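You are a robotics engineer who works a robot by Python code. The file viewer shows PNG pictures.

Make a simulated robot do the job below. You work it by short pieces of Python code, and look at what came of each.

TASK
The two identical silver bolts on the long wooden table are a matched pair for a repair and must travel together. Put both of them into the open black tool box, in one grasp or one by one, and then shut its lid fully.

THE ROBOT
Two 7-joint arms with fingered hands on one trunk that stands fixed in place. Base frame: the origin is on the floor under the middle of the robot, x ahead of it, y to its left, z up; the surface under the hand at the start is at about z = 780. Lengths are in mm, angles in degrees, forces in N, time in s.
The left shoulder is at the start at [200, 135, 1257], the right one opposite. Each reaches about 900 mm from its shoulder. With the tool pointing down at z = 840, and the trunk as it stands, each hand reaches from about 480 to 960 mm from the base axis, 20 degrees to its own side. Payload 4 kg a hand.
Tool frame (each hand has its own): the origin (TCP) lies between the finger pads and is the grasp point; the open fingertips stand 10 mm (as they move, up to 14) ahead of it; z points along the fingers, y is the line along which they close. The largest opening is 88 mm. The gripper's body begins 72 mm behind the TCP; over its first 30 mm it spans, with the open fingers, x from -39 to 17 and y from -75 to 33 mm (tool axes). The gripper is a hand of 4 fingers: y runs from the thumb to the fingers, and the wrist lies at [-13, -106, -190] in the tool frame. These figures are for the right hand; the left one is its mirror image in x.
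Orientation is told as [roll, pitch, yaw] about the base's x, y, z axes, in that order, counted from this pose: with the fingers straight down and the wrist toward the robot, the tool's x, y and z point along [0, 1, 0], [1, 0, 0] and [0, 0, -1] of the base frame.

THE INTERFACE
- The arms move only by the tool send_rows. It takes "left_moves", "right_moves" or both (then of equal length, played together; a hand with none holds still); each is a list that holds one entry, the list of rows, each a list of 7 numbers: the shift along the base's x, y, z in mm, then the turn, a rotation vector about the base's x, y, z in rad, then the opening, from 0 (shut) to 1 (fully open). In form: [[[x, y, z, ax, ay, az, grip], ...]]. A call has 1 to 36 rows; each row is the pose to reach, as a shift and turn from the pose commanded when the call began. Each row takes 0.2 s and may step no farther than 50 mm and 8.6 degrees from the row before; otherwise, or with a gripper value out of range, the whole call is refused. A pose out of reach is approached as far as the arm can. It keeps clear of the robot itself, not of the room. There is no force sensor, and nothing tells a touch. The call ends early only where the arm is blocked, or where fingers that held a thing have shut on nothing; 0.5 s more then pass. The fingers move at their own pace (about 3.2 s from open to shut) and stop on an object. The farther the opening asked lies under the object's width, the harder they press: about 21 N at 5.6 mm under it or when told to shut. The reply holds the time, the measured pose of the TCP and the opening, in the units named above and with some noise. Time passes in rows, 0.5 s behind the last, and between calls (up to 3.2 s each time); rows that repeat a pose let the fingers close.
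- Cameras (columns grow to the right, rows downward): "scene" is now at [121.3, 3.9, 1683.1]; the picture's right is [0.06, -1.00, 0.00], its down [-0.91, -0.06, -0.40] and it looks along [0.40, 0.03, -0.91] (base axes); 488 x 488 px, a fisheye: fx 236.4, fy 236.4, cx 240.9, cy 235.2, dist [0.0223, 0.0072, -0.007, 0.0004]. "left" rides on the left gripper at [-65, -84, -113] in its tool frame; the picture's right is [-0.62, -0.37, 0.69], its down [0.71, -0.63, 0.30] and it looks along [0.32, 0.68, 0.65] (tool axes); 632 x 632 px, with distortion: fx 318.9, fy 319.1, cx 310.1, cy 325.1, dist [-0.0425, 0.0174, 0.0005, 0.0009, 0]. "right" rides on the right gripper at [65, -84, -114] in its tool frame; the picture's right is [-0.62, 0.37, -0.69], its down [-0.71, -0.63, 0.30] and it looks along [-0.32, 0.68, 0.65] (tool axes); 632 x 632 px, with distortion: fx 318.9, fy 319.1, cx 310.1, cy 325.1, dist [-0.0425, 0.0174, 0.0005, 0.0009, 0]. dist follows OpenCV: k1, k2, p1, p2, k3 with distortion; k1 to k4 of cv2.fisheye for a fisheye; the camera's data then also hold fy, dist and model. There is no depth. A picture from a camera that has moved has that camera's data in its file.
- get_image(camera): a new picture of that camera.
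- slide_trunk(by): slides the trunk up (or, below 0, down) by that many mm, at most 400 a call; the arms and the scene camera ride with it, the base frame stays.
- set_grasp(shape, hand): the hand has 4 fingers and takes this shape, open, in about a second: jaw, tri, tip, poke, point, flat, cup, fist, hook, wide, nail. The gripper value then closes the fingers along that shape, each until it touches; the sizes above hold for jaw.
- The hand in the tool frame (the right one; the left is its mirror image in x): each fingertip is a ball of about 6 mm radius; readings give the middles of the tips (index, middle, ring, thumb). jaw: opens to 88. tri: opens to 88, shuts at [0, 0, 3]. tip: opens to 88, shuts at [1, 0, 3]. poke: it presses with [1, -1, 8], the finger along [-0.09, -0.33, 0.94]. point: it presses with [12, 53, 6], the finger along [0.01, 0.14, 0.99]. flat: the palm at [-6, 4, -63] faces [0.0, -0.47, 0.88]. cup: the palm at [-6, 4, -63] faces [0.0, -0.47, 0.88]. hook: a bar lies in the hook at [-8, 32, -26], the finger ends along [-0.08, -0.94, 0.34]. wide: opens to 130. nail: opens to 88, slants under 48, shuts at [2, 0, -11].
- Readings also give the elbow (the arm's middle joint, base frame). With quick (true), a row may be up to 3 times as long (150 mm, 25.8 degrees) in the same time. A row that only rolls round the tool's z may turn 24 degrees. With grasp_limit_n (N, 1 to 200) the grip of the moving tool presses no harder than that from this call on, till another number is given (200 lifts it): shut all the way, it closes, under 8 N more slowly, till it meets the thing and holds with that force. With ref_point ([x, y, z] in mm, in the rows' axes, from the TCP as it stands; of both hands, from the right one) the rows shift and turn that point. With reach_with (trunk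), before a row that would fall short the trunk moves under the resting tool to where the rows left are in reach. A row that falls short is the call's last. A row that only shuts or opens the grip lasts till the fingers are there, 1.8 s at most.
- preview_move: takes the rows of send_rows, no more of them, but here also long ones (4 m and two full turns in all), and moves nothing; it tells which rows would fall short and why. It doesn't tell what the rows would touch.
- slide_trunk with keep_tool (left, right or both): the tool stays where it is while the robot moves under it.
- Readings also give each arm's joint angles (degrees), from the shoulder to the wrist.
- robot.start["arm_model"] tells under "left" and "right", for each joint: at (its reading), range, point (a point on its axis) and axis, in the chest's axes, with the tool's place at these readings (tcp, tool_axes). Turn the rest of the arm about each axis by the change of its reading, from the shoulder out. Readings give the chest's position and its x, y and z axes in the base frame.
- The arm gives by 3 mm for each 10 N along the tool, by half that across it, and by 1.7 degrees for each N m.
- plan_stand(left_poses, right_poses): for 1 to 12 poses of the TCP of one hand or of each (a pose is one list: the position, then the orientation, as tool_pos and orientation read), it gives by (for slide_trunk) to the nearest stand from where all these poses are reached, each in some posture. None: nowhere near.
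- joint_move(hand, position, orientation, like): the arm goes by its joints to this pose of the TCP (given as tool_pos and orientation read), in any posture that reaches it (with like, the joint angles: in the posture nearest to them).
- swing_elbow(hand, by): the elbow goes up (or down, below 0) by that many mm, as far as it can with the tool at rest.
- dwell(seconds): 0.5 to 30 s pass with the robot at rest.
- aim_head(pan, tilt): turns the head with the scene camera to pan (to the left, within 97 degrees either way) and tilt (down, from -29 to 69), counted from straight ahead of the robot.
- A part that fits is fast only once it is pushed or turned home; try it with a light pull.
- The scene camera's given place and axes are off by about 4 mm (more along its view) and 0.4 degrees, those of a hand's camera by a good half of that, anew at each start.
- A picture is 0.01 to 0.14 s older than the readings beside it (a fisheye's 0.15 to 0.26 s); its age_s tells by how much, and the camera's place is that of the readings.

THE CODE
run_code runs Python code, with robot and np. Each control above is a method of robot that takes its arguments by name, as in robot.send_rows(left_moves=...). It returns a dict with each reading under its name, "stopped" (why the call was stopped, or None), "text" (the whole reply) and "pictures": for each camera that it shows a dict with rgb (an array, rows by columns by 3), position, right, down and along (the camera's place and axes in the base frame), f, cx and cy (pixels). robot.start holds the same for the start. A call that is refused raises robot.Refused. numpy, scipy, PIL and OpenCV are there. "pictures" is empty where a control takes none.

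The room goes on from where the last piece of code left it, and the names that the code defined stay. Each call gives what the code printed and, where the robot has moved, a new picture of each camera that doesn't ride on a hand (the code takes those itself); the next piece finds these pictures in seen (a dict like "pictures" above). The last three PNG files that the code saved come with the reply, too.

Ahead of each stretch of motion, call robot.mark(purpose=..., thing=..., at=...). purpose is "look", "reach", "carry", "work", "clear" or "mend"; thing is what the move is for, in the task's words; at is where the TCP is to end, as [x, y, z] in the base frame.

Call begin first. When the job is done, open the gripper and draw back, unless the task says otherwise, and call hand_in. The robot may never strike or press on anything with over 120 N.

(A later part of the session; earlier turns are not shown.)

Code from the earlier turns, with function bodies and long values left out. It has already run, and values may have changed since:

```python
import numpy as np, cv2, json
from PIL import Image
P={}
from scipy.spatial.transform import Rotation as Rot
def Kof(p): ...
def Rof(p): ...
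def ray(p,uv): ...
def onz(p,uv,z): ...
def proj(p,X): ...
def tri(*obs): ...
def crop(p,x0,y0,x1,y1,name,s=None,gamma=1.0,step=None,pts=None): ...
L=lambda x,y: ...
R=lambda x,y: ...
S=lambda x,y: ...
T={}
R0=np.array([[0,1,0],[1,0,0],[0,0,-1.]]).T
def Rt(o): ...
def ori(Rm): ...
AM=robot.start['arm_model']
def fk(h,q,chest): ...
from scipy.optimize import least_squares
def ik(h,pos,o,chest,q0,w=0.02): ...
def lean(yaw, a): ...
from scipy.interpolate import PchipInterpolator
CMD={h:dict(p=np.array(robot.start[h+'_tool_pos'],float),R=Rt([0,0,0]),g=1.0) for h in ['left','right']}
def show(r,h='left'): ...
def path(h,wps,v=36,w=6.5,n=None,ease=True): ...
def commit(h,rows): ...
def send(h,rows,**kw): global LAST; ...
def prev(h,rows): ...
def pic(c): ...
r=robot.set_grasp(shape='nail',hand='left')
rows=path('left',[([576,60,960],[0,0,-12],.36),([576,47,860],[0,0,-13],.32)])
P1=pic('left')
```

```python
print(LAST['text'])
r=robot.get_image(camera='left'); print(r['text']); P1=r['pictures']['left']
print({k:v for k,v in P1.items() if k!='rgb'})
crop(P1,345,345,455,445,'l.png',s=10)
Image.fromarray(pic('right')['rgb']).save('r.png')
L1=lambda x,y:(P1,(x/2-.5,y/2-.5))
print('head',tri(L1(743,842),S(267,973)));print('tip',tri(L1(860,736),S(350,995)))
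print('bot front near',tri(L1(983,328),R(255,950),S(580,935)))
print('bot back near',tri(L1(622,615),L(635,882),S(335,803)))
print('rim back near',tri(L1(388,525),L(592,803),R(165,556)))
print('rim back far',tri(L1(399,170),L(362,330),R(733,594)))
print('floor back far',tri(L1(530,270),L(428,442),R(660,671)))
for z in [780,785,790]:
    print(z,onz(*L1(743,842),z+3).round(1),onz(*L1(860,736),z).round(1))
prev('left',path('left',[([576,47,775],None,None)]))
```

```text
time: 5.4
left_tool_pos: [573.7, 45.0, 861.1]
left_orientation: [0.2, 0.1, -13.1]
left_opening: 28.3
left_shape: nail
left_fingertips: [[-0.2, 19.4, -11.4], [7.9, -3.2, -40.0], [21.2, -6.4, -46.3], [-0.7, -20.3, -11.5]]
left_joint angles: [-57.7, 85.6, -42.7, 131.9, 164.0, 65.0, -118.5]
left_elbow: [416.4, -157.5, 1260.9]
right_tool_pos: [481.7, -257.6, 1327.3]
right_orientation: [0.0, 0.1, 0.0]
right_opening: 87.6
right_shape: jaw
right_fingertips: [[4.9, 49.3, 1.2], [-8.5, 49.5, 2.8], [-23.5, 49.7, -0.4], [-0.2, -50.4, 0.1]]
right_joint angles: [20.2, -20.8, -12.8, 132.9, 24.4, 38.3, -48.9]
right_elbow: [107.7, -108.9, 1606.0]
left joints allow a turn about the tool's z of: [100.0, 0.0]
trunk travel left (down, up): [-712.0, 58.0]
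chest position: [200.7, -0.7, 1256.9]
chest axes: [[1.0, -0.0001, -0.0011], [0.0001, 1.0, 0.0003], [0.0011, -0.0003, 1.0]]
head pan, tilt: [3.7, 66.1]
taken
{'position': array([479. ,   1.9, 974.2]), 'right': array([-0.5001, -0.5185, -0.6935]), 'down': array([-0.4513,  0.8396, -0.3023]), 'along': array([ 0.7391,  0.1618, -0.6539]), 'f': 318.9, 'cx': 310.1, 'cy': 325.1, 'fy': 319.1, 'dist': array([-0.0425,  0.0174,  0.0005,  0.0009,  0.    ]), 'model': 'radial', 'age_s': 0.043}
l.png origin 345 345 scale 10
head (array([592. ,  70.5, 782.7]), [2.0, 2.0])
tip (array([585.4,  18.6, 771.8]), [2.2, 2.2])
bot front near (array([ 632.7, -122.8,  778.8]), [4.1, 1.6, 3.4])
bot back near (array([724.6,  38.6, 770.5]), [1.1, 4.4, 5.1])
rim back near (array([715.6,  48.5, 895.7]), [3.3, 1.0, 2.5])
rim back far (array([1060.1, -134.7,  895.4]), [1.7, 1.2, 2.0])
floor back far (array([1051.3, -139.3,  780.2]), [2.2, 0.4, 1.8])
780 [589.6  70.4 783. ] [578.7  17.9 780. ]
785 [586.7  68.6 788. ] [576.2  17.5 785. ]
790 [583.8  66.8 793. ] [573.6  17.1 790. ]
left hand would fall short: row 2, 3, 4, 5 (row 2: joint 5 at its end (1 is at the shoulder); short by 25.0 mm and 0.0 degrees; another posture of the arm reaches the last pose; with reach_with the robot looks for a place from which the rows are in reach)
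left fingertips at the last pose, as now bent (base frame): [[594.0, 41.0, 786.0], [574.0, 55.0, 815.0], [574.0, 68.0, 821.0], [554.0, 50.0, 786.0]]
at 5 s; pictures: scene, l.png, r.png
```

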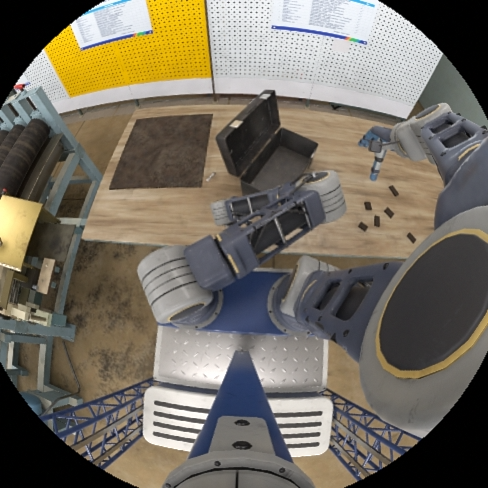

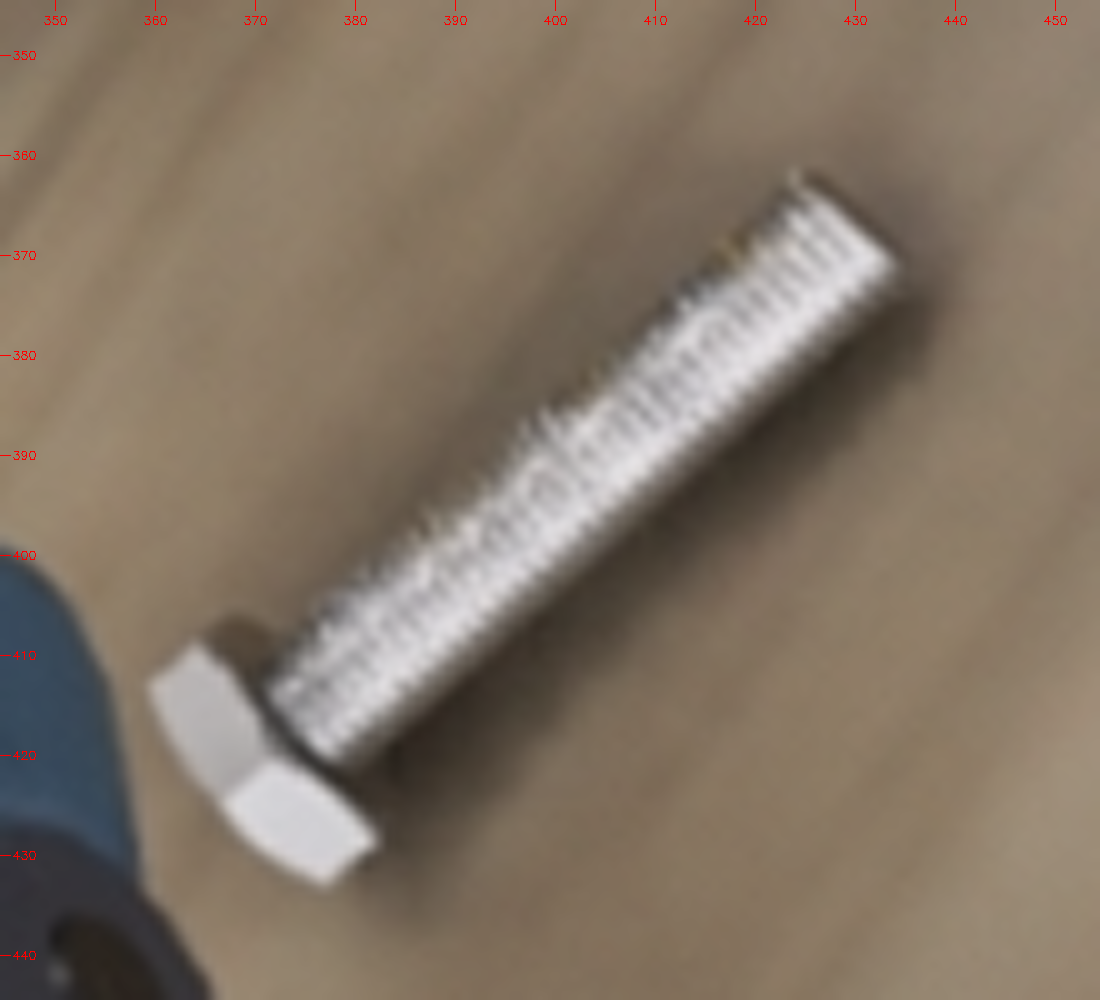

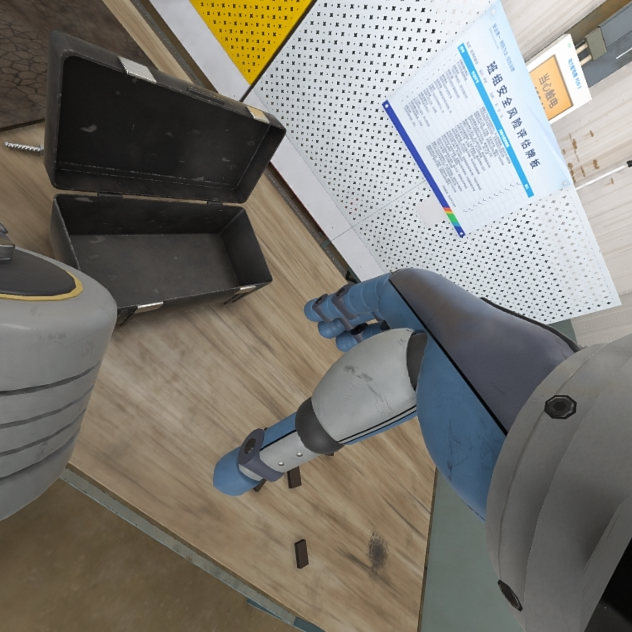

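```python
def family(h,pos,o,dz,q0,j1s):
    ch=np.array([202.3,.5,1255.2+dz]);Rd=Rt(o);q=np.array(q0,float)
    for j1 in j1s:
        def f(x):
            p,Rm,_=fk(h,np.r_[j1,x],ch);return np.r_[p-pos,300*Rot.from_matrix(Rm@Rd.T).as_rotvec()]
        s=least_squares(f,q[1:]);q=np.r_[j1,s.x]
        print('   ',q.round(0),round(np.linalg.norm(s.fun),1),fk(h,q,ch)[2][3].round(0))
qn=LAST['left_joint angles']
for dz,z in [(-150,860),(-150,772),(-200,860),(-200,772)]:
    print(dz,z);family('left',np.array([584,47,z]),[0,0,-12],dz,qn,[-60,-50,-40,-30,-20,-10])
def ortho(p,z,xr,yr,res=1.):
    xs=np.arange(*xr,res);ys=np.arange(*yr,res);X,Y=np.meshgrid(xs,ys,indexing='ij')
    u=proj(p,np.c_[X.ravel(),Y.ravel(),np.full(X.size,z)]).reshape(*X.shape,2).astype(np.float32)
    return cv2.remap(p['rgb'],u[...,0],u[...,1],cv2.INTER_LINEAR)[::-1,::-1]
def hp(im,a=1.5,b=8):
    g=im.astype(np.float32).mean(2);g=cv2.GaussianBlur(g,(0,0),a)-cv2.GaussianBlur(g,(0,0),b);return (g-g.mean())/g.std()
for z in range(766,792,2):
    a=ortho(P1,z,(470,590),(-260,-140));b=ortho(P['right'],z,(470,590),(-260,-140))
    sh,resp=cv2.phaseCorrelate(hp(a),hp(b))
    a2=ortho(P1,z,(470,560),(-200,60));c=ortho(P['scene'],z,(470,560),(-200,60))
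    print(z,round(float((hp(a)*hp(b)).mean()),3),np.round(sh,1),round(float((hp(a2,2.5)*hp(c,2)).mean()),3))
Image.fromarray(np.vstack([ortho(p,778,(430,700),(-400,400)) for p in [P1,P['right'],P['left'],P['scene']]])).save('o.png')
```

```text
-150 860
    [ -60.   58.  -56.  142.  143.   54. -119.] 0.0 [ 386. -124. 1278.]
    [ -50.   49.  -44.  142.  149.   46. -134.] 0.0 [ 406.  -69. 1323.]
    [ -40.   43.  -32.  142.  157.   41. -146.] 0.0 [ 420.  -22. 1348.]
    [ -30.   40.  -21.  142.  164.   39. -158.] 0.0 [ 430.   18. 1361.]
    [ -20.   38.  -10.  142.  172.   37. -170.] 0.0 [ 439.   56. 1367.]
    [ -10.   38.    1.  142.  179.   37. -181.] 0.0 [ 446.   92. 1369.]
-150 772
    [ -60.   78.  -50.  137.  155.   63. -114.] 0.0 [ 404. -160. 1160.]
    [ -50.   68.  -40.  137.  159.   57. -130.] 0.0 [ 441. -114. 1214.]
    [ -40.   62.  -30.  137.  164.   53. -144.] 0.0 [ 468.  -64. 1248.]
    [ -30.   58.  -19.  137.  169.   51. -157.] 0.0 [ 487.  -16. 1269.]
    [ -20.   56.   -9.  137.  174.   49. -169.] 0.0 [ 502.   32. 1279.]
    [ -10.   55.    1.  137.  180.   49. -181.] 0.0 [ 513.   80. 1282.]
-200 860
    [ -60.   44.  -57.  143.  136.   43. -122.] 0.0 [ 360.  -79. 1300.]
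    [ -50.   36.  -45.  143.  145.   36. -135.] 0.0 [ 371.  -27. 1331.]
    [ -40.   32.  -33.  143.  153.   32. -147.] 0.0 [ 379.   12. 1346.]
    [ -30.   29.  -21.  143.  162.   29. -159.] 0.0 [ 385.   45. 1354.]
    [ -20.   28.  -10.  143.  171.   28. -170.] 0.0 [ 391.   73. 1358.]
    [ -10.   27.    1.  143.  179.   28. -180.] 0.0 [ 396.  100. 1359.]
-200 772
    [ -60.   68.  -54.  140.  148.   59. -117.] 0.0 [ 397. -145. 1174.]
    [ -50.   58.  -42.  140.  153.   52. -132.] 0.0 [ 425.  -93. 1226.]
    [ -40.   51.  -31.  140.  160.   47. -146.] 0.0 [ 444.  -44. 1256.]
    [ -30.   48.  -20.  140.  166.   45. -158.] 0.0 [ 459.    2. 1273.]
    [ -20.   46.  -10.  140.  173.   43. -170.] 0.0 [ 470.   44. 1281.]
    [ -10.   45.    1.  140.  180.   43. -181.] 0.0 [ 478.   86. 1283.]
766 0.026 [1.9 0. ] 0.029
768 0.04 [1.3 0.3] 0.04
770 0.052 [-0.7  1.9] 0.052
772 0.061 [-0.4  3.3] 0.065
774 0.069 [-0.3  4.4] 0.077
776 0.072 [0.2 4.3] 0.089
778 0.072 [-0.   6.3] 0.1
780 0.071 [ 1.5 13.8] 0.11
782 0.068 [ -680.7 -8671.4] 0.117
784 0.068 [-52.9  -0.8] 0.122
786 0.07 [-52.8  -0.3] 0.124
788 0.073 [-52.6   0.4] 0.124
790 0.079 [-52.7   0.4] 0.122
at 5 s; pictures: o.png
```

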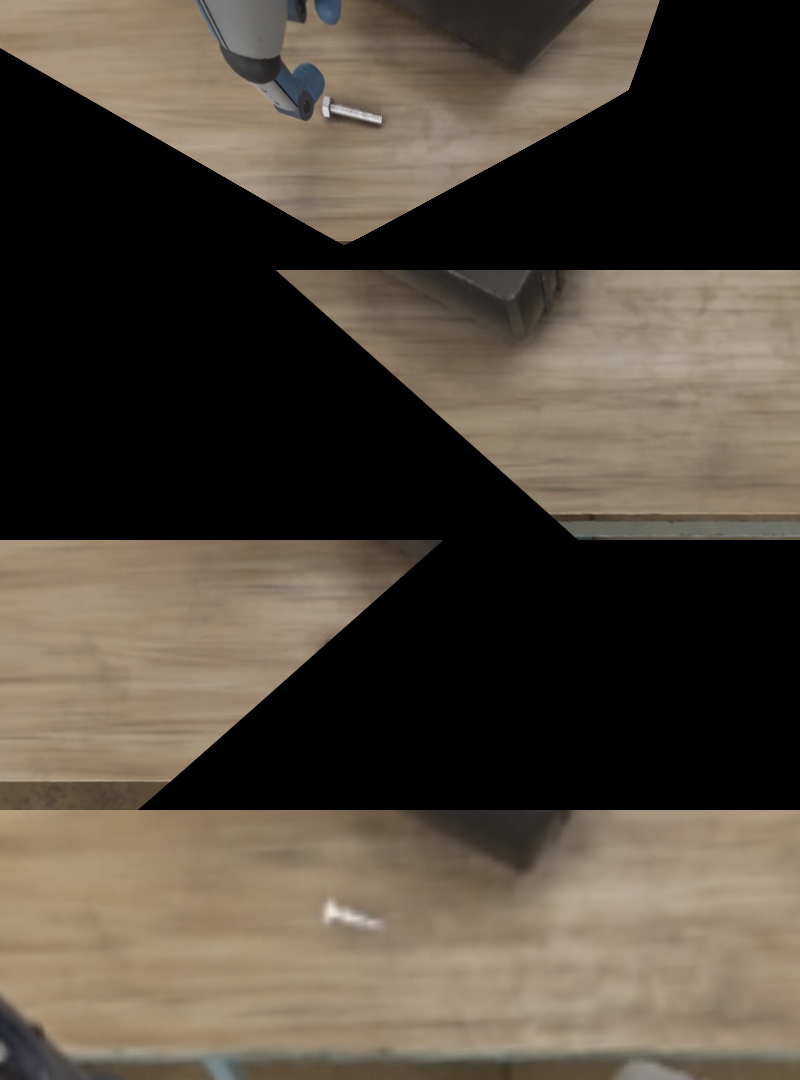

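```python
robot.mark(purpose='reach',thing='near silver bolt',at=[583,48,774])
r=robot.slide_trunk(by=-190,keep_tool='left'); print(r['text']); LAST=r
prev('left',path('left',[([583,48,800],[0,0,-12],.25),([583,48,770],None,None)]))
```

```text
time: 7.8
left_tool_pos: [573.5, 44.7, 861.5]
left_orientation: [0.2, 0.1, -13.1]
left_opening: 28.3
left_shape: nail
left_fingertips: [[-0.2, 19.4, -11.4], [7.9, -3.2, -40.0], [21.2, -6.4, -46.3], [-0.7, -20.3, -11.5]]
left_joint angles: [-61.8, 65.2, -56.4, 143.0, 145.4, 59.6, -117.0]
left_elbow: [386.4, -144.7, 1259.2]
left hand out of reach, approached as far as the arm can: row 1
right_tool_pos: [480.9, -256.7, 1200.2]
right_orientation: [0.0, 0.1, 0.0]
right_opening: 87.6
right_shape: jaw
right_fingertips: [[4.9, 49.3, 1.2], [-8.5, 49.5, 2.8], [-23.5, 49.7, -0.4], [-0.2, -50.4, 0.1]]
right_joint angles: [20.3, -20.9, -12.7, 132.8, 24.4, 38.4, -48.8]
right_elbow: [107.5, -109.3, 1477.7]
trunk travel left (down, up): [-584.0, 186.0]
chest position: [200.9, -0.3, 1128.8]
chest axes: [[1.0, 0.0, -0.0011], [0.0, 1.0, 0.0003], [0.0011, -0.0003, 1.0]]
head pan, tilt: [3.7, 66.1]
every row is in reach
left fingertips at the last pose, as now bent (base frame): [[601.0, 42.0, 781.0], [581.0, 55.0, 810.0], [580.0, 69.0, 816.0], [561.0, 50.0, 781.0]]
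at 8 s; pictures: scene
```

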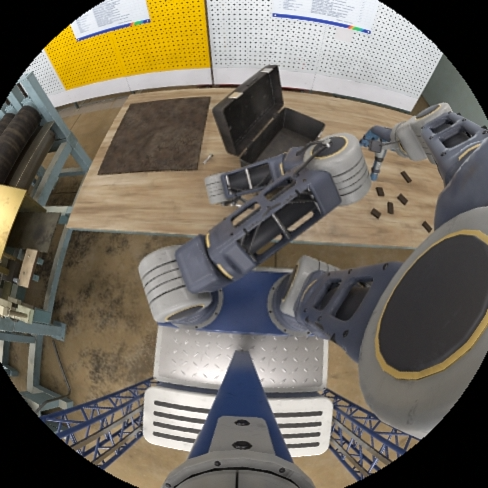

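```python
CMD['left']['p']=np.array([574,45.2,860.])
send('left',path('left',[([584,50,800],[0,0,-12],.25)],n=4))
P2=pic('left'); crop(P2,270,310,430,470,'l.png',s=7)
print({k:v for k,v in P2.items() if k!='rgb'})
Image.fromarray(P2['rgb']).resize((1264,1264),Image.BICUBIC).save('l2.png')
```

```text
t 9.0 stopped None
  tool_pos [586.3, 50.5, 799.4]
  orientation [0.2, 0.3, -12.3]
  opening 22.5
  fingertips [[-1.2, 17.4, -11.2], [6.7, -3.4, -38.6], [21.2, -6.4, -46.3], [-2.0, -17.6, -12.1]]
  joint angles [-58.1, 75.5, -49.9, 137.0, 153.5, 62.4, -116.8]
  elbow [410.6, -149.5, 1193.0]
  chest [200.9, -0.3, 1129.0]
  cmd [584.  50. 800.] [  0.   0. -12.] 0.25
l.png origin 270 310 scale 7
{'position': array([490.4,   4.7, 913.1]), 'right': array([-0.4957, -0.5247, -0.6921]), 'down': array([-0.4644,  0.8336, -0.2993]), 'along': array([ 0.7339,  0.173 , -0.6568]), 'f': 318.9, 'cx': 310.1, 'cy': 325.1, 'fy': 319.1, 'dist': array([-0.0425,  0.0174,  0.0005,  0.0009,  0.    ]), 'model': 'radial', 'age_s': 0.045}
at 9 s; pictures: scene, l.png, l2.png
```

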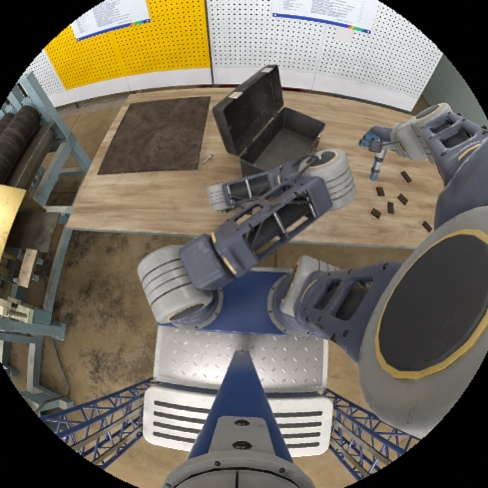

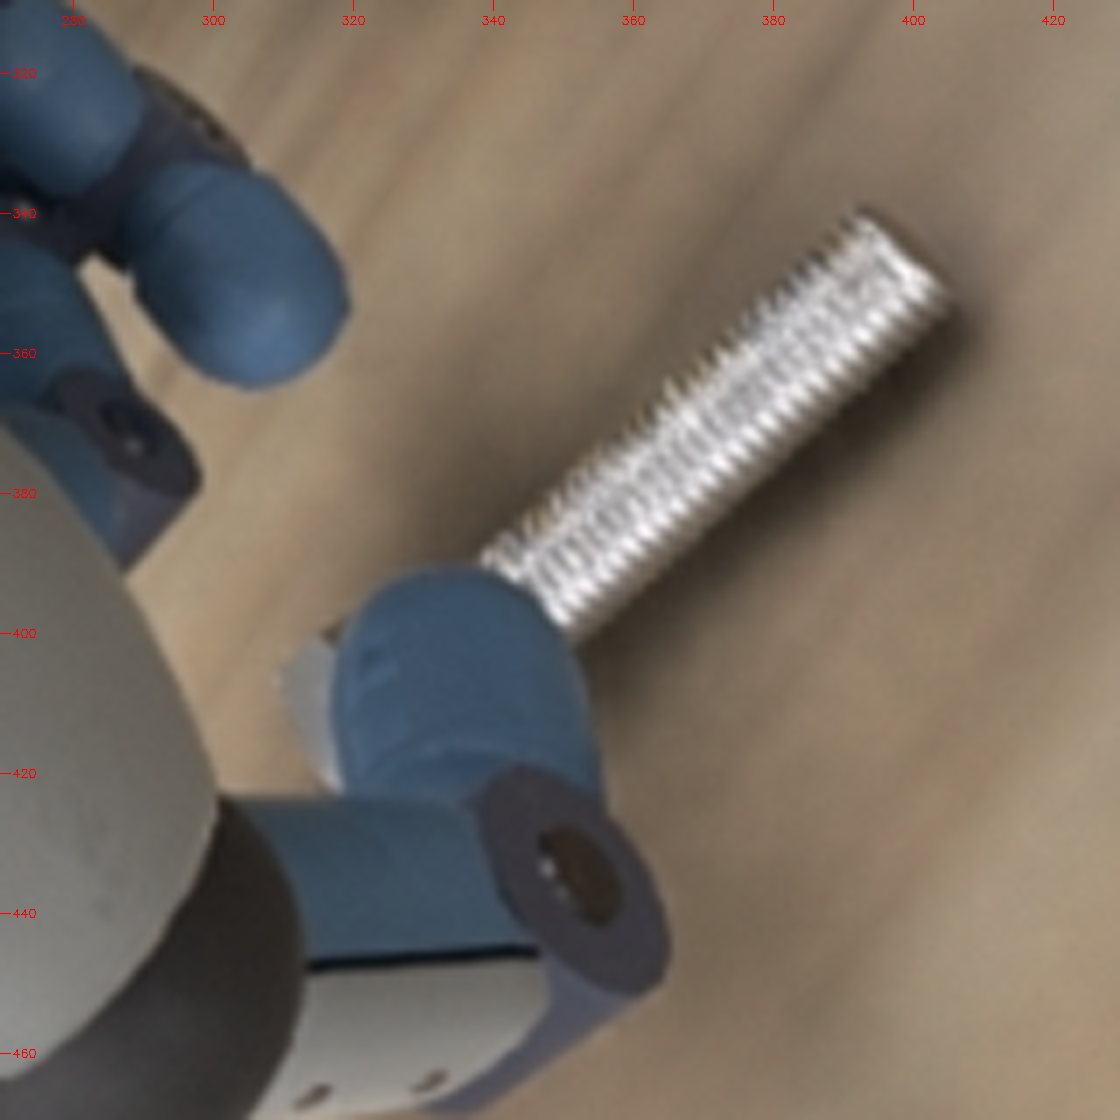

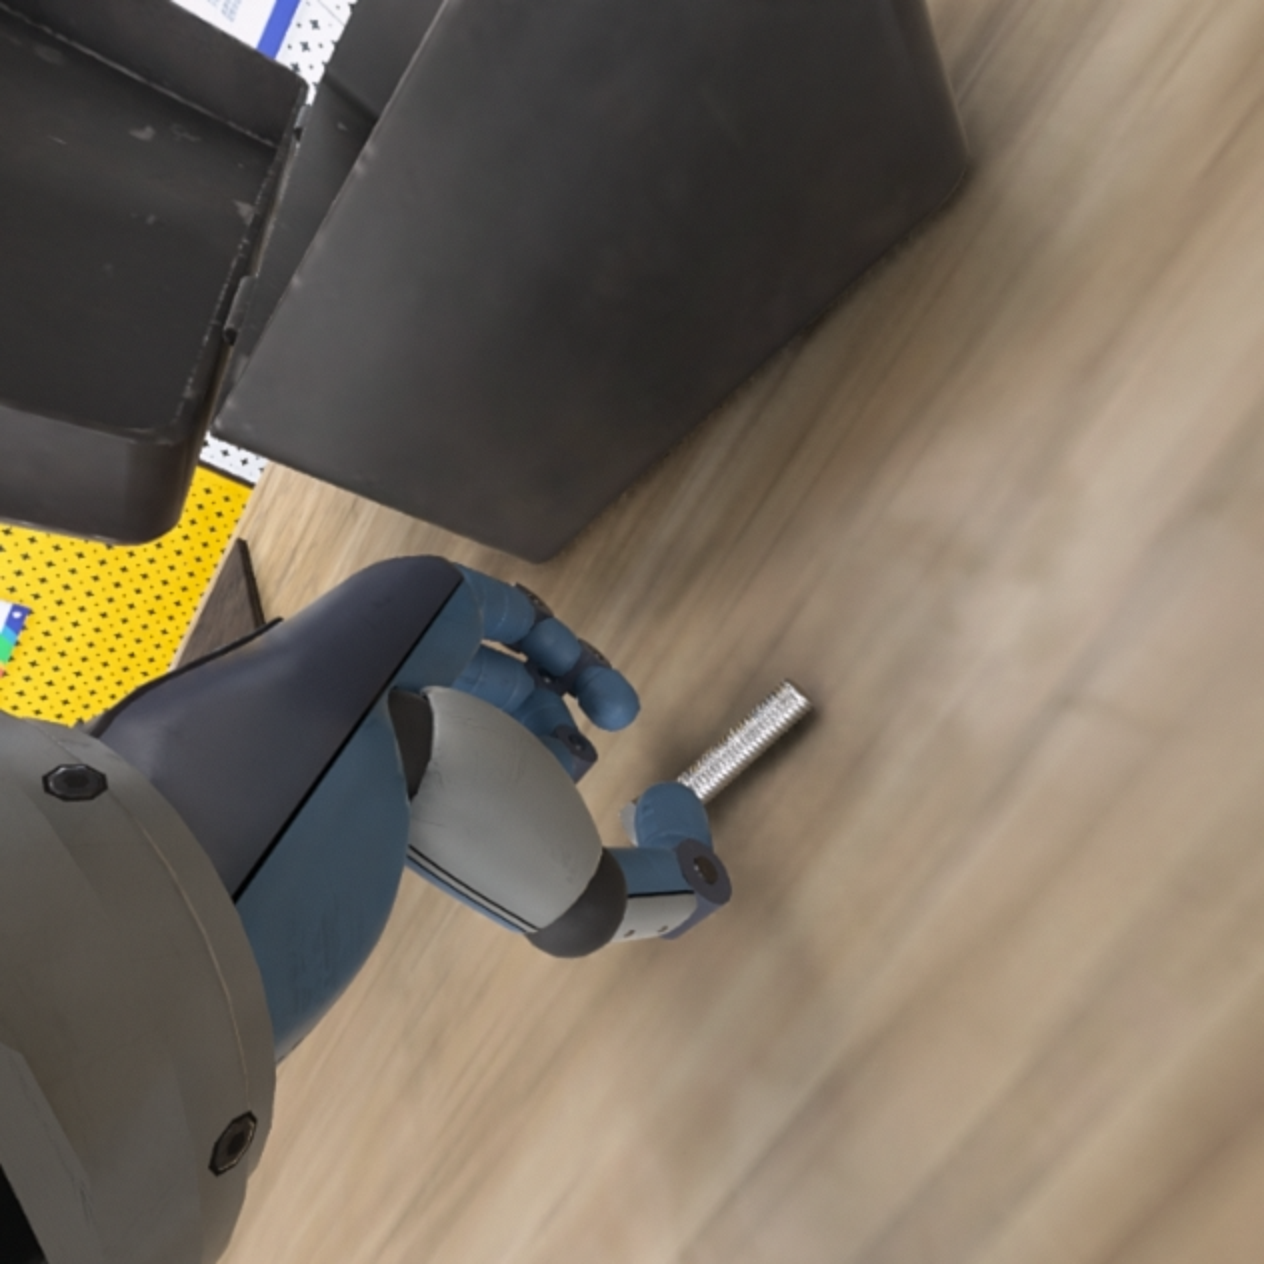

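```python
print('tip',tri((P1,(345+85.2-.5,345+22-.5)),(P2,(270+907/7-.5,310+252/7-.5))))
print('head corner',tri((P1,(345+14.8-.5,345+68.5-.5)),(P2,(270+275/7-.5,310+682/7-.5))))
print('head corner2',tri((P1,(345+19.7-.5,345+64.2-.5)),(P2,(270+322/7-.5,310+636/7-.5))))
for z in range(768,790,2):
    out=[]
    for xr,yr in [((500,560),(0,100)),((540,600),(-90,-5)),((605,650),(-60,20))]:
        a=ortho(P1,z,xr,yr,.5);b=ortho(P2,z,xr,yr,.5)
        out.append(round(float((hp(a,1.5,8)*hp(b,1.5,8))[8:-8,8:-8].mean()),3))
    print(z,out)
def tips(r,h='left'): return np.array(r[h+'_tool_pos'])+np.array(r[h+'_fingertips'])@Rt(r[h+'_orientation']).T
print(tips(LAST).round(1))
for z in [780,783,786]:
    print(z,onz(P2,(270+907/7-.5,310+252/7-.5),z).round(1),onz(P2,(270+530/7-.5,310+595/7-.5),z+2).round(1))
crop(P2,270,310,430,470,'l.png',s=7,pts=tips(LAST))
```

```text
tip (array([587. ,  18.4, 764.6]), [0.1, 0.1])
head corner (array([598.9,  72.6, 784.9]), [0.6, 0.6])
head corner2 (array([599.6,  68.5, 782.2]), [0.2, 0.2])
768 [0.628, 0.342, 0.936]
770 [0.563, 0.327, 0.843]
772 [0.501, 0.302, 0.694]
774 [0.452, 0.278, 0.513]
776 [0.417, 0.261, 0.322]
778 [0.391, 0.245, 0.13]
780 [0.372, 0.226, -0.081]
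782 [0.355, 0.2, -0.191]
784 [0.335, 0.17, -0.371]
786 [0.313, 0.138, -0.457]
788 [0.292, 0.112, -0.439]
[[603.1  45.6 810.5]
 [584.6  57.6 838. ]
 [584.8  72.4 845.8]
 [568.7  52.2 811.6]]
780 [577.   16.9 780. ] [585.3  53.4 782. ]
783 [575.   16.6 783. ] [583.1  52.3 785. ]
786 [573.1  16.3 786. ] [581.   51.2 788. ]
l.png origin 270 310 scale 7
at 9 s; pictures: l.png
```

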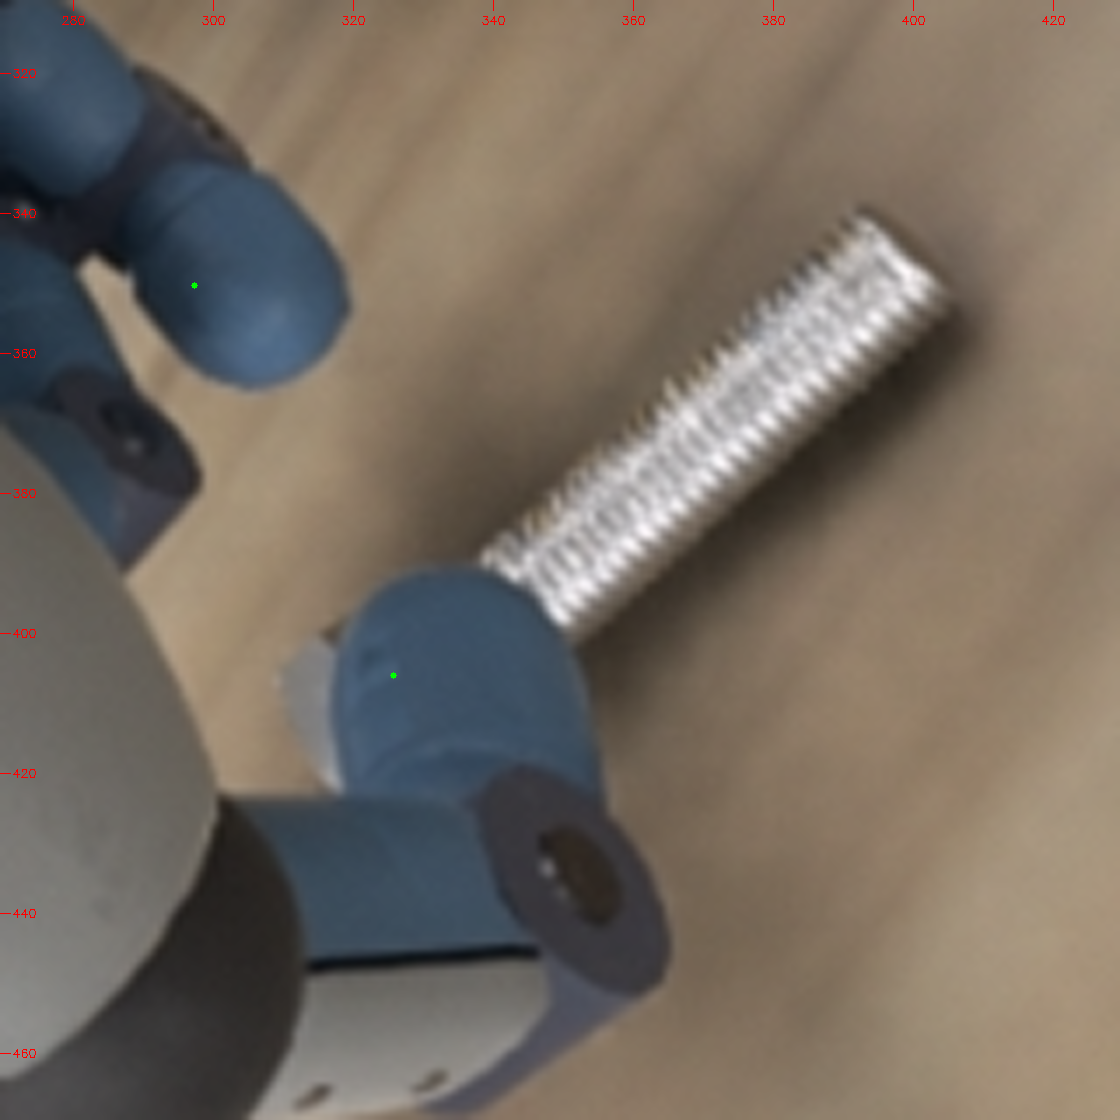

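```python
for i in range(4):
    p=pic('left');print(p['position'],p['along'])
def mount(p,pos,o):
    Rm=Rt(o);return (Rm.T@(p['position']-np.array(pos))).round(1),(Rof(p)@Rm).round(4)
print(mount(P['left'],[571.5,246.2,1294.1],[-.1,.1,-.1]))
print(mount(P1,[573.7,45,861.1],[.2,.1,-13.1]))
print(mount(P2,[586.3,50.5,799.4],[.2,.3,-12.3]))
print(fk('left',[-57.7, 85.6, -42.7, 131.9, 164.0, 65.0, -118.5],np.array([200.7,-.7,1256.9]))[0])
print(fk('left',LAST['left_joint angles'],np.array(LAST['chest position']))[0])
def fixed(p,pos,o,t=(-65,-84,-113),d=(0,0,0)):
    q=dict(p);q['position']=np.array(pos)+Rt(o)@np.array(t,float)+Rof(p).T@np.array(d,float);return q
for d in [(0,0,0),(-3.5,-.5,0)]:
    Q0=fixed(P['left'],[571.5,246.2,1294.1],[-.1,.1,-.1],d=d);Q1=fixed(P1,[573.6,44.9,861.3],[.2,.1,-13.1],d=d);Q2=fixed(P2,[586.3,50.5,799.4],[.2,.3,-12.3],d=d)
    print('tip',tri((Q1,(345+85.2-.5,345+22-.5)),(Q2,(270+907/7-.5,310+252/7-.5))))
    print('head corner',tri((Q1,(345+14.8-.5,345+68.5-.5)),(Q2,(270+275/7-.5,310+682/7-.5))))
    for z in range(760,790,2):
        out=[]
        for A,B,xr,yr,s in [(Q1,Q2,(605,650),(-60,20),1.5),(P1,P2,(605,650),(-60,20),1.5),(Q0,Q1,(610,680),(0,50),4),(P['left'],P1,(610,680),(0,50),4),(Q0,Q1,(530,570),(70,150),4),(P['left'],P1,(530,570),(70,150),4)]:
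            a=ortho(A,z,xr,yr,.5);b=ortho(B,z,xr,yr,.5)
            out.append(round(float(np.corrcoef(hp(a,s,4*s)[8:-8,8:-8].ravel(),hp(b,s,4*s)[8:-8,8:-8].ravel())[0,1]),3))
        print(z,out)
```

```text
[490.4   4.7 913.1] [ 0.7339  0.173  -0.6568]
[490.4   4.7 913.1] [ 0.7339  0.173  -0.6568]
[490.4   4.7 913.1] [ 0.7339  0.173  -0.6568]
[490.4   4.7 913.1] [ 0.7339  0.173  -0.6568]
(array([ -64.4,  -82.8, -110.9]), array([[-0.6191, -0.3672,  0.6941],
       [ 0.7145, -0.6302,  0.3039],
       [ 0.3258,  0.6841,  0.6525]]))
(array([ -63. ,  -82.7, -113.2]), array([[-0.6208, -0.3684,  0.692 ],
       [ 0.7144, -0.6293,  0.3059],
       [ 0.3228,  0.6843,  0.6538]]))
(array([ -64.8,  -84.5, -113.5]), array([[-0.6207, -0.3689,  0.6919],
       [ 0.7145, -0.6297,  0.3051],
       [ 0.3231,  0.6836,  0.6544]]))
[574.24750496  45.35355486 861.98826125]
[585.05900423  50.90895792 801.78656653]
tip (array([577.2,  16.1, 779.9]), [0.5, 0.5])
head corner (array([592. ,  67.8, 793.1]), [0.4, 0.4])
760 [-0.218, 0.595, -0.04, -0.043, 0.143, 0.154]
762 [-0.141, 0.761, -0.04, -0.052, 0.121, 0.139]
764 [0.054, 0.884, -0.033, -0.053, 0.102, 0.121]
766 [0.333, 0.947, -0.013, -0.041, 0.09, 0.099]
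768 [0.556, 0.915, 0.014, -0.016, 0.091, 0.086]
770 [0.745, 0.791, 0.046, 0.015, 0.105, 0.082]
772 [0.892, 0.606, 0.081, 0.054, 0.129, 0.092]
774 [0.947, 0.398, 0.11, 0.092, 0.155, 0.116]
776 [0.909, 0.186, 0.126, 0.12, 0.182, 0.144]
778 [0.764, -0.036, 0.128, 0.133, 0.202, 0.176]
780 [0.555, -0.25, 0.116, 0.127, 0.21, 0.2]
782 [0.267, -0.352, 0.093, 0.105, 0.206, 0.214]
784 [-0.043, -0.487, 0.058, 0.075, 0.185, 0.213]
786 [-0.219, -0.521, 0.01, 0.034, 0.15, 0.196]
788 [-0.341, -0.475, -0.04, -0.014, 0.109, 0.167]
tip (array([579.2,  17.5, 782.4]), [0.5, 0.5])
head corner (array([594. ,  69.2, 795.7]), [0.4, 0.4])
760 [-0.282, 0.595, -0.045, -0.043, 0.15, 0.154]
762 [-0.258, 0.761, -0.066, -0.052, 0.141, 0.139]
764 [-0.111, 0.884, -0.076, -0.053, 0.126, 0.121]
766 [0.033, 0.947, -0.07, -0.041, 0.107, 0.099]
768 [0.207, 0.915, -0.049, -0.016, 0.089, 0.086]
770 [0.483, 0.791, -0.016, 0.015, 0.077, 0.082]
772 [0.702, 0.606, 0.024, 0.054, 0.078, 0.092]
774 [0.853, 0.398, 0.064, 0.092, 0.095, 0.116]
776 [0.938, 0.186, 0.101, 0.12, 0.122, 0.144]
778 [0.926, -0.036, 0.126, 0.133, 0.157, 0.176]
780 [0.826, -0.25, 0.132, 0.127, 0.19, 0.2]
782 [0.63, -0.352, 0.12, 0.105, 0.213, 0.214]
784 [0.358, -0.487, 0.092, 0.075, 0.221, 0.213]
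786 [0.109, -0.521, 0.052, 0.034, 0.213, 0.196]
788 [-0.224, -0.475, 0.007, -0.014, 0.19, 0.167]
at 9 s; pictures: none, as the robot has not moved
```

```python
send('left',path('left',[([584.3,51.3,774.5],None,None)],n=4))
print(tips(LAST).round(1))
P3=pic('left'); crop(P3,270,310,430,470,'l.png',s=7)
```

```text
t 10.1 stopped None
  tool_pos [586.2, 52.7, 775.5]
  orientation [0.2, 0.2, -12.3]
  opening 21.8
  fingertips [[-1.2, 17.4, -11.2], [6.7, -3.4, -38.6], [21.2, -6.4, -46.3], [-2.0, -17.6, -12.1]]
  joint angles [-57.4, 79.4, -47.6, 134.9, 156.9, 63.5, -117.1]
  elbow [417.3, -153.2, 1172.8]
  chest [200.9, -0.3, 1129.1]
  cmd [584.3  51.3 774.5] [  0.   0. -12.] 0.25
[[603.   47.8 786.6]
 [584.4  59.8 814.1]
 [584.6  74.6 821.9]
 [568.6  54.4 787.7]]
l.png origin 270 310 scale 7
at 10 s; pictures: scene, l.png
```

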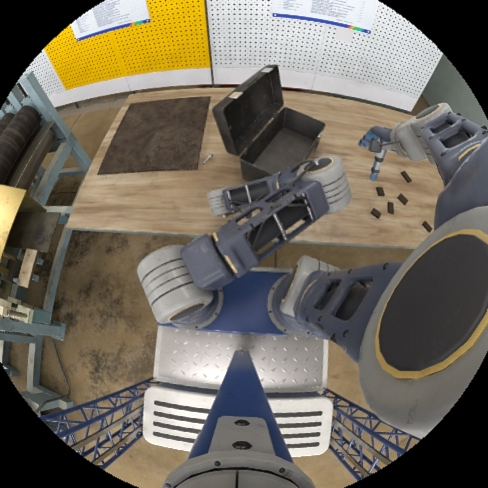

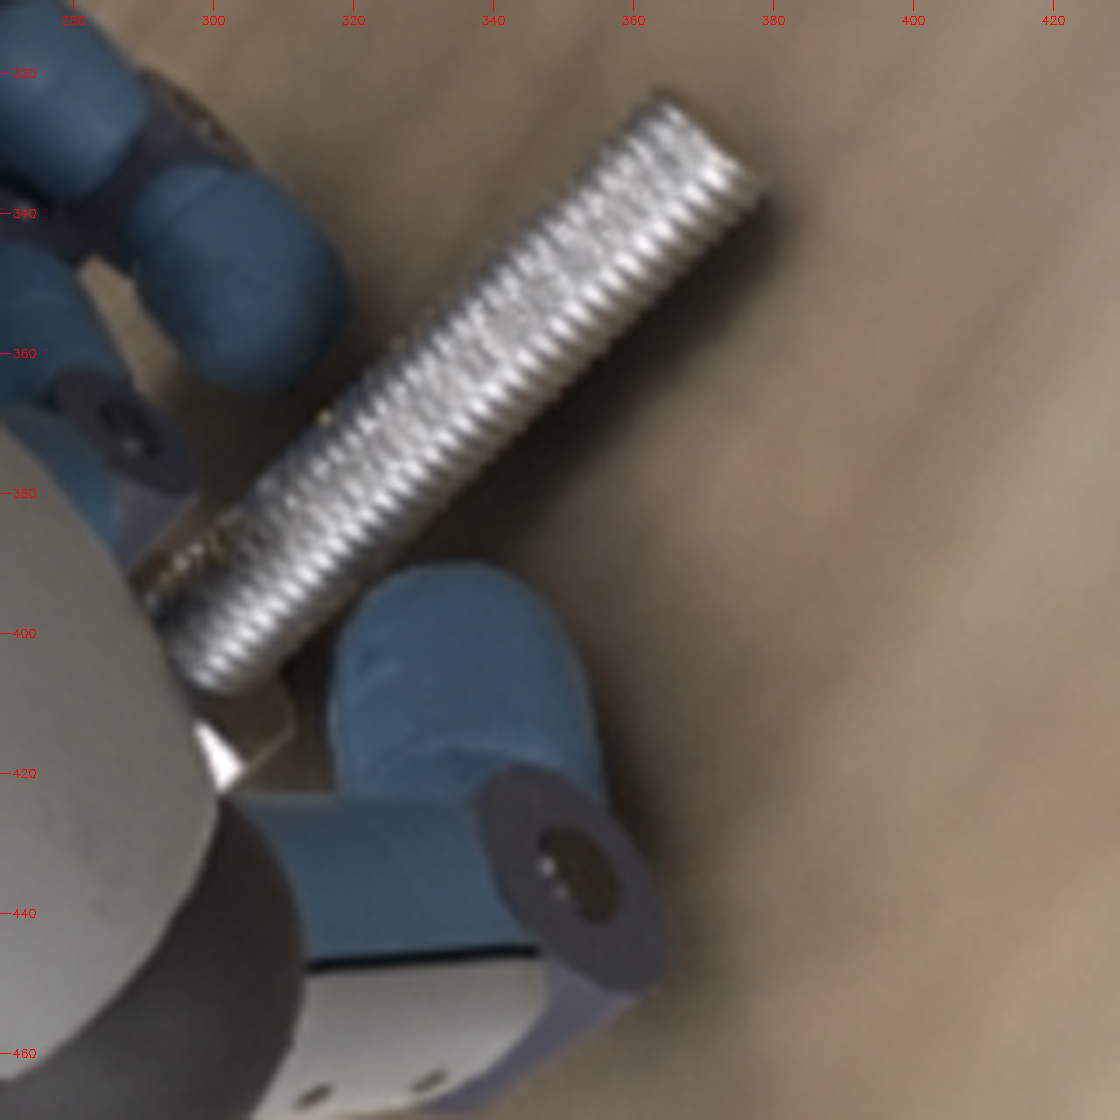

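```python
send('left',[[0,0,0,0,0,0,0]],grasp_limit_n=5)
crop(pic('left'),270,310,430,470,'l0.png',s=5)
```

```text
t 11.7 stopped None
  tool_pos [585.7, 52.5, 775.1]
  orientation [0.2, 0.3, -12.3]
  opening 6.3
  fingertips [[-3.6, 7.4, -10.9], [6.6, -2.8, -43.8], [21.0, -5.9, -50.6], [-1.4, -11.7, -12.1]]
  joint angles [-57.3, 79.5, -47.6, 134.9, 156.9, 63.5, -117.1]
  elbow [416.9, -151.9, 1173.4]
  chest [200.9, -0.4, 1129.0]
  cmd [584.3  51.3 774.5] [  0.   0. -12.] 0.0
l0.png origin 270 310 scale 5
at 12 s; pictures: scene, l0.png
```

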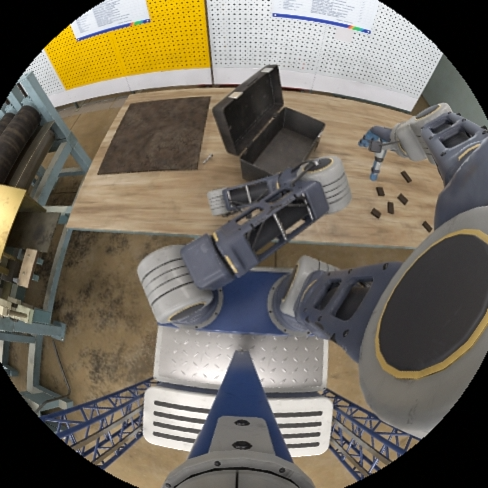

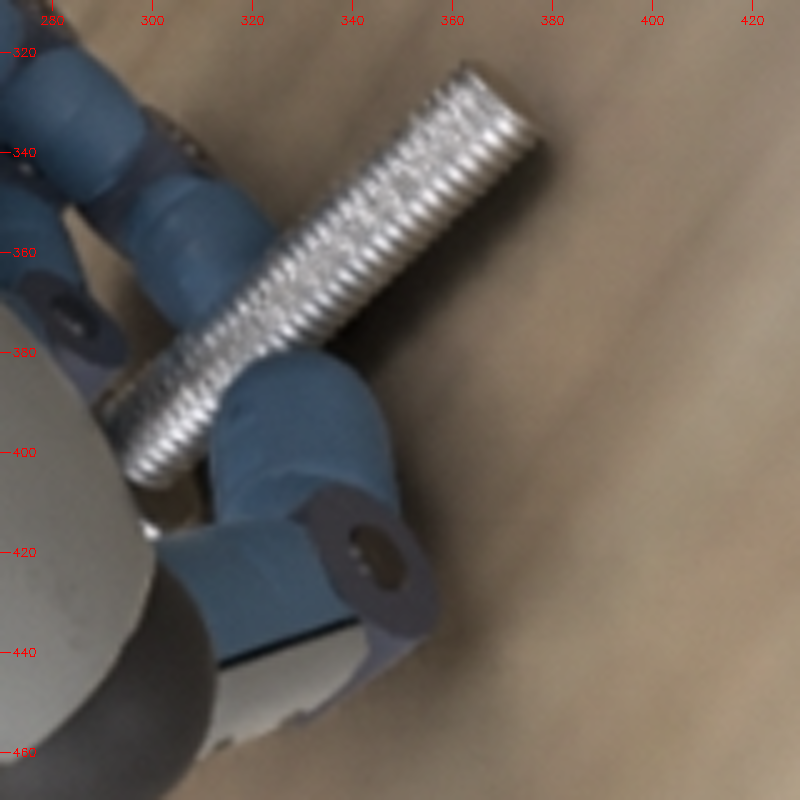

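```python
U=np.array([np.cos(np.radians(-27.9)),np.sin(np.radians(-27.9)),0]);V=np.array([-U[1],U[0],0]);O=np.array([714,49,0.])
def B(u,v,z): return O+u*U+v*V+np.array([0,0,z])
def toB(X): X=np.array(X)-O; return np.array([X@U,X@V,X[...,2]]).T.round(1)
for k,v in T.items(): print(k,toB(v))
dropB=B(200,-90,783)
robot.mark(purpose='carry',thing='near silver bolt',at=dropB.round().tolist())
send('left',[[0,0,8*i,0,0,0,0] for i in range(1,5)])
crop(pic('left'),270,310,430,470,'l0.png',s=5)
rows=path('left',[([600,40,900],None,None),(B(-20,-80,950),[0,0,-20],None),(B(170,-90,945),[0,0,-28],None),(B(200,-90,860),None,None)],v=28)
print(len(rows));prev('left',rows)
```

```text
boltA tip [-11.1 174.8 788.5]
boltA head [ 42.2 170.8 793. ]
rim back far [ 3.931e+02 -4.000e-01  8.988e+02]
rim front far [ 387.5 -198.4  900.5]
rim back near [ 6.000e-01 -9.000e-01  9.024e+02]
rim front near [  -7.5 -203.4  917.8]
floor back far [385.5  -9.1 786.1]
floor front far [ 376.7 -184.6  796.6]
bottom front near [   5.6 -190.9  790.4]
bottom back near [ 10.8  -4.9 778.3]
lid rim far [ 391.6   62.5 1097.7]
lid rim near [   4.4   61.5 1096.3]
lid top near [   5.8  107.2 1081.5]
lid top far [ 400.4  110.4 1078.2]
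latch near [  84.9   67.2 1106.2]
latch far [ 310.6   67.8 1104.9]
lid low near [  2.   10.2 911.4]
lid low far [397.3  11.3 905.1]
lid top low near [  2.4  55.1 904.5]
mat corner [-55.8 177.9 789.6]
mat corner far [430.3 460.5 779.3]
hinge near [ 71.3  10.9 881.2]
hinge far [299.6  10.1 875.4]
t 12.9 stopped None
  tool_pos [586.5, 53.3, 807.0]
  orientation [0.2, 0.3, -12.3]
  opening 4.1
  fingertips [[-3.2, 5.4, -10.4], [7.1, -2.9, -47.3], [20.8, -5.6, -53.1], [-1.1, -11.8, -11.2]]
  joint angles [-58.3, 74.6, -50.9, 137.6, 152.3, 62.5, -116.5]
  elbow [410.0, -149.8, 1202.0]
  chest [200.9, -0.3, 1129.0]
  cmd [584.3  51.3 806.5] [  0.   0. -12.] 0.0
l0.png origin 270 310 scale 5
19
every row is in reach
left fingertips at the last pose, as now bent (base frame): [[853.0, -129.0, 870.0], [851.0, -116.0, 908.0], [855.0, -102.0, 913.0], [839.0, -119.0, 871.0]]
at 13 s; pictures: scene, l0.png
```

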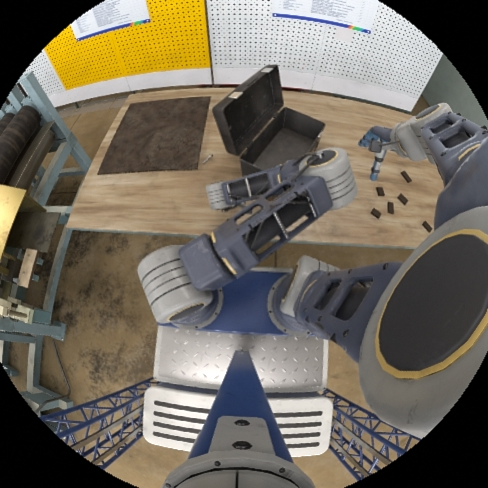

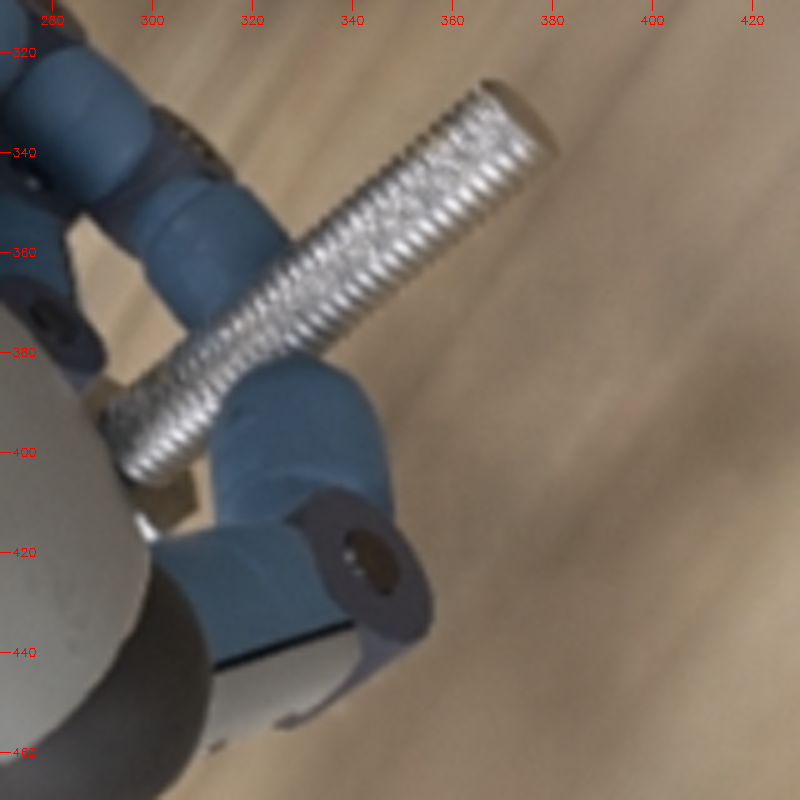

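```python
rows=path('left',[([600,40,900],None,None),(B(-20,-80,950),[0,0,-20],None),(B(165,-90,940),[0,0,-28],None),(B(200,-90,860),None,None),(B(200,-90,792),None,None)],v=28)
prev('left',rows)
send('left',rows)
P4=pic('left'); Image.fromarray((255*(P4['rgb']/255.)**.7).astype(np.uint8)).resize((1264,1264),Image.BICUBIC).save('l.png')
P4r=pic('right'); Image.fromarray(P4r['rgb']).resize((1264,1264),Image.BICUBIC).save('r.png')
```

```text
every row is in reach
left fingertips at the last pose, as now bent (base frame): [[853.0, -129.0, 802.0], [851.0, -116.0, 840.0], [855.0, -102.0, 845.0], [839.0, -119.0, 803.0]]
t 18.0 stopped None
  tool_pos [851.6, -123.7, 792.4]
  orientation [-0.2, 0.0, -28.1]
  opening 4.3
  fingertips [[-3.2, 5.4, -10.4], [7.1, -2.9, -47.3], [20.6, -4.0, -54.1], [-2.5, -12.4, -11.3]]
  joint angles [-36.2, 78.0, -33.6, 65.3, 96.1, 25.7, -75.2]
  elbow [503.8, -61.2, 1174.4]
  chest [201.9, 0.0, 1127.8]
  cmd [ 848.6 -124.1  792. ] [  0.   0. -28.] 0.0
at 18 s; pictures: scene, l.png, r.png
```

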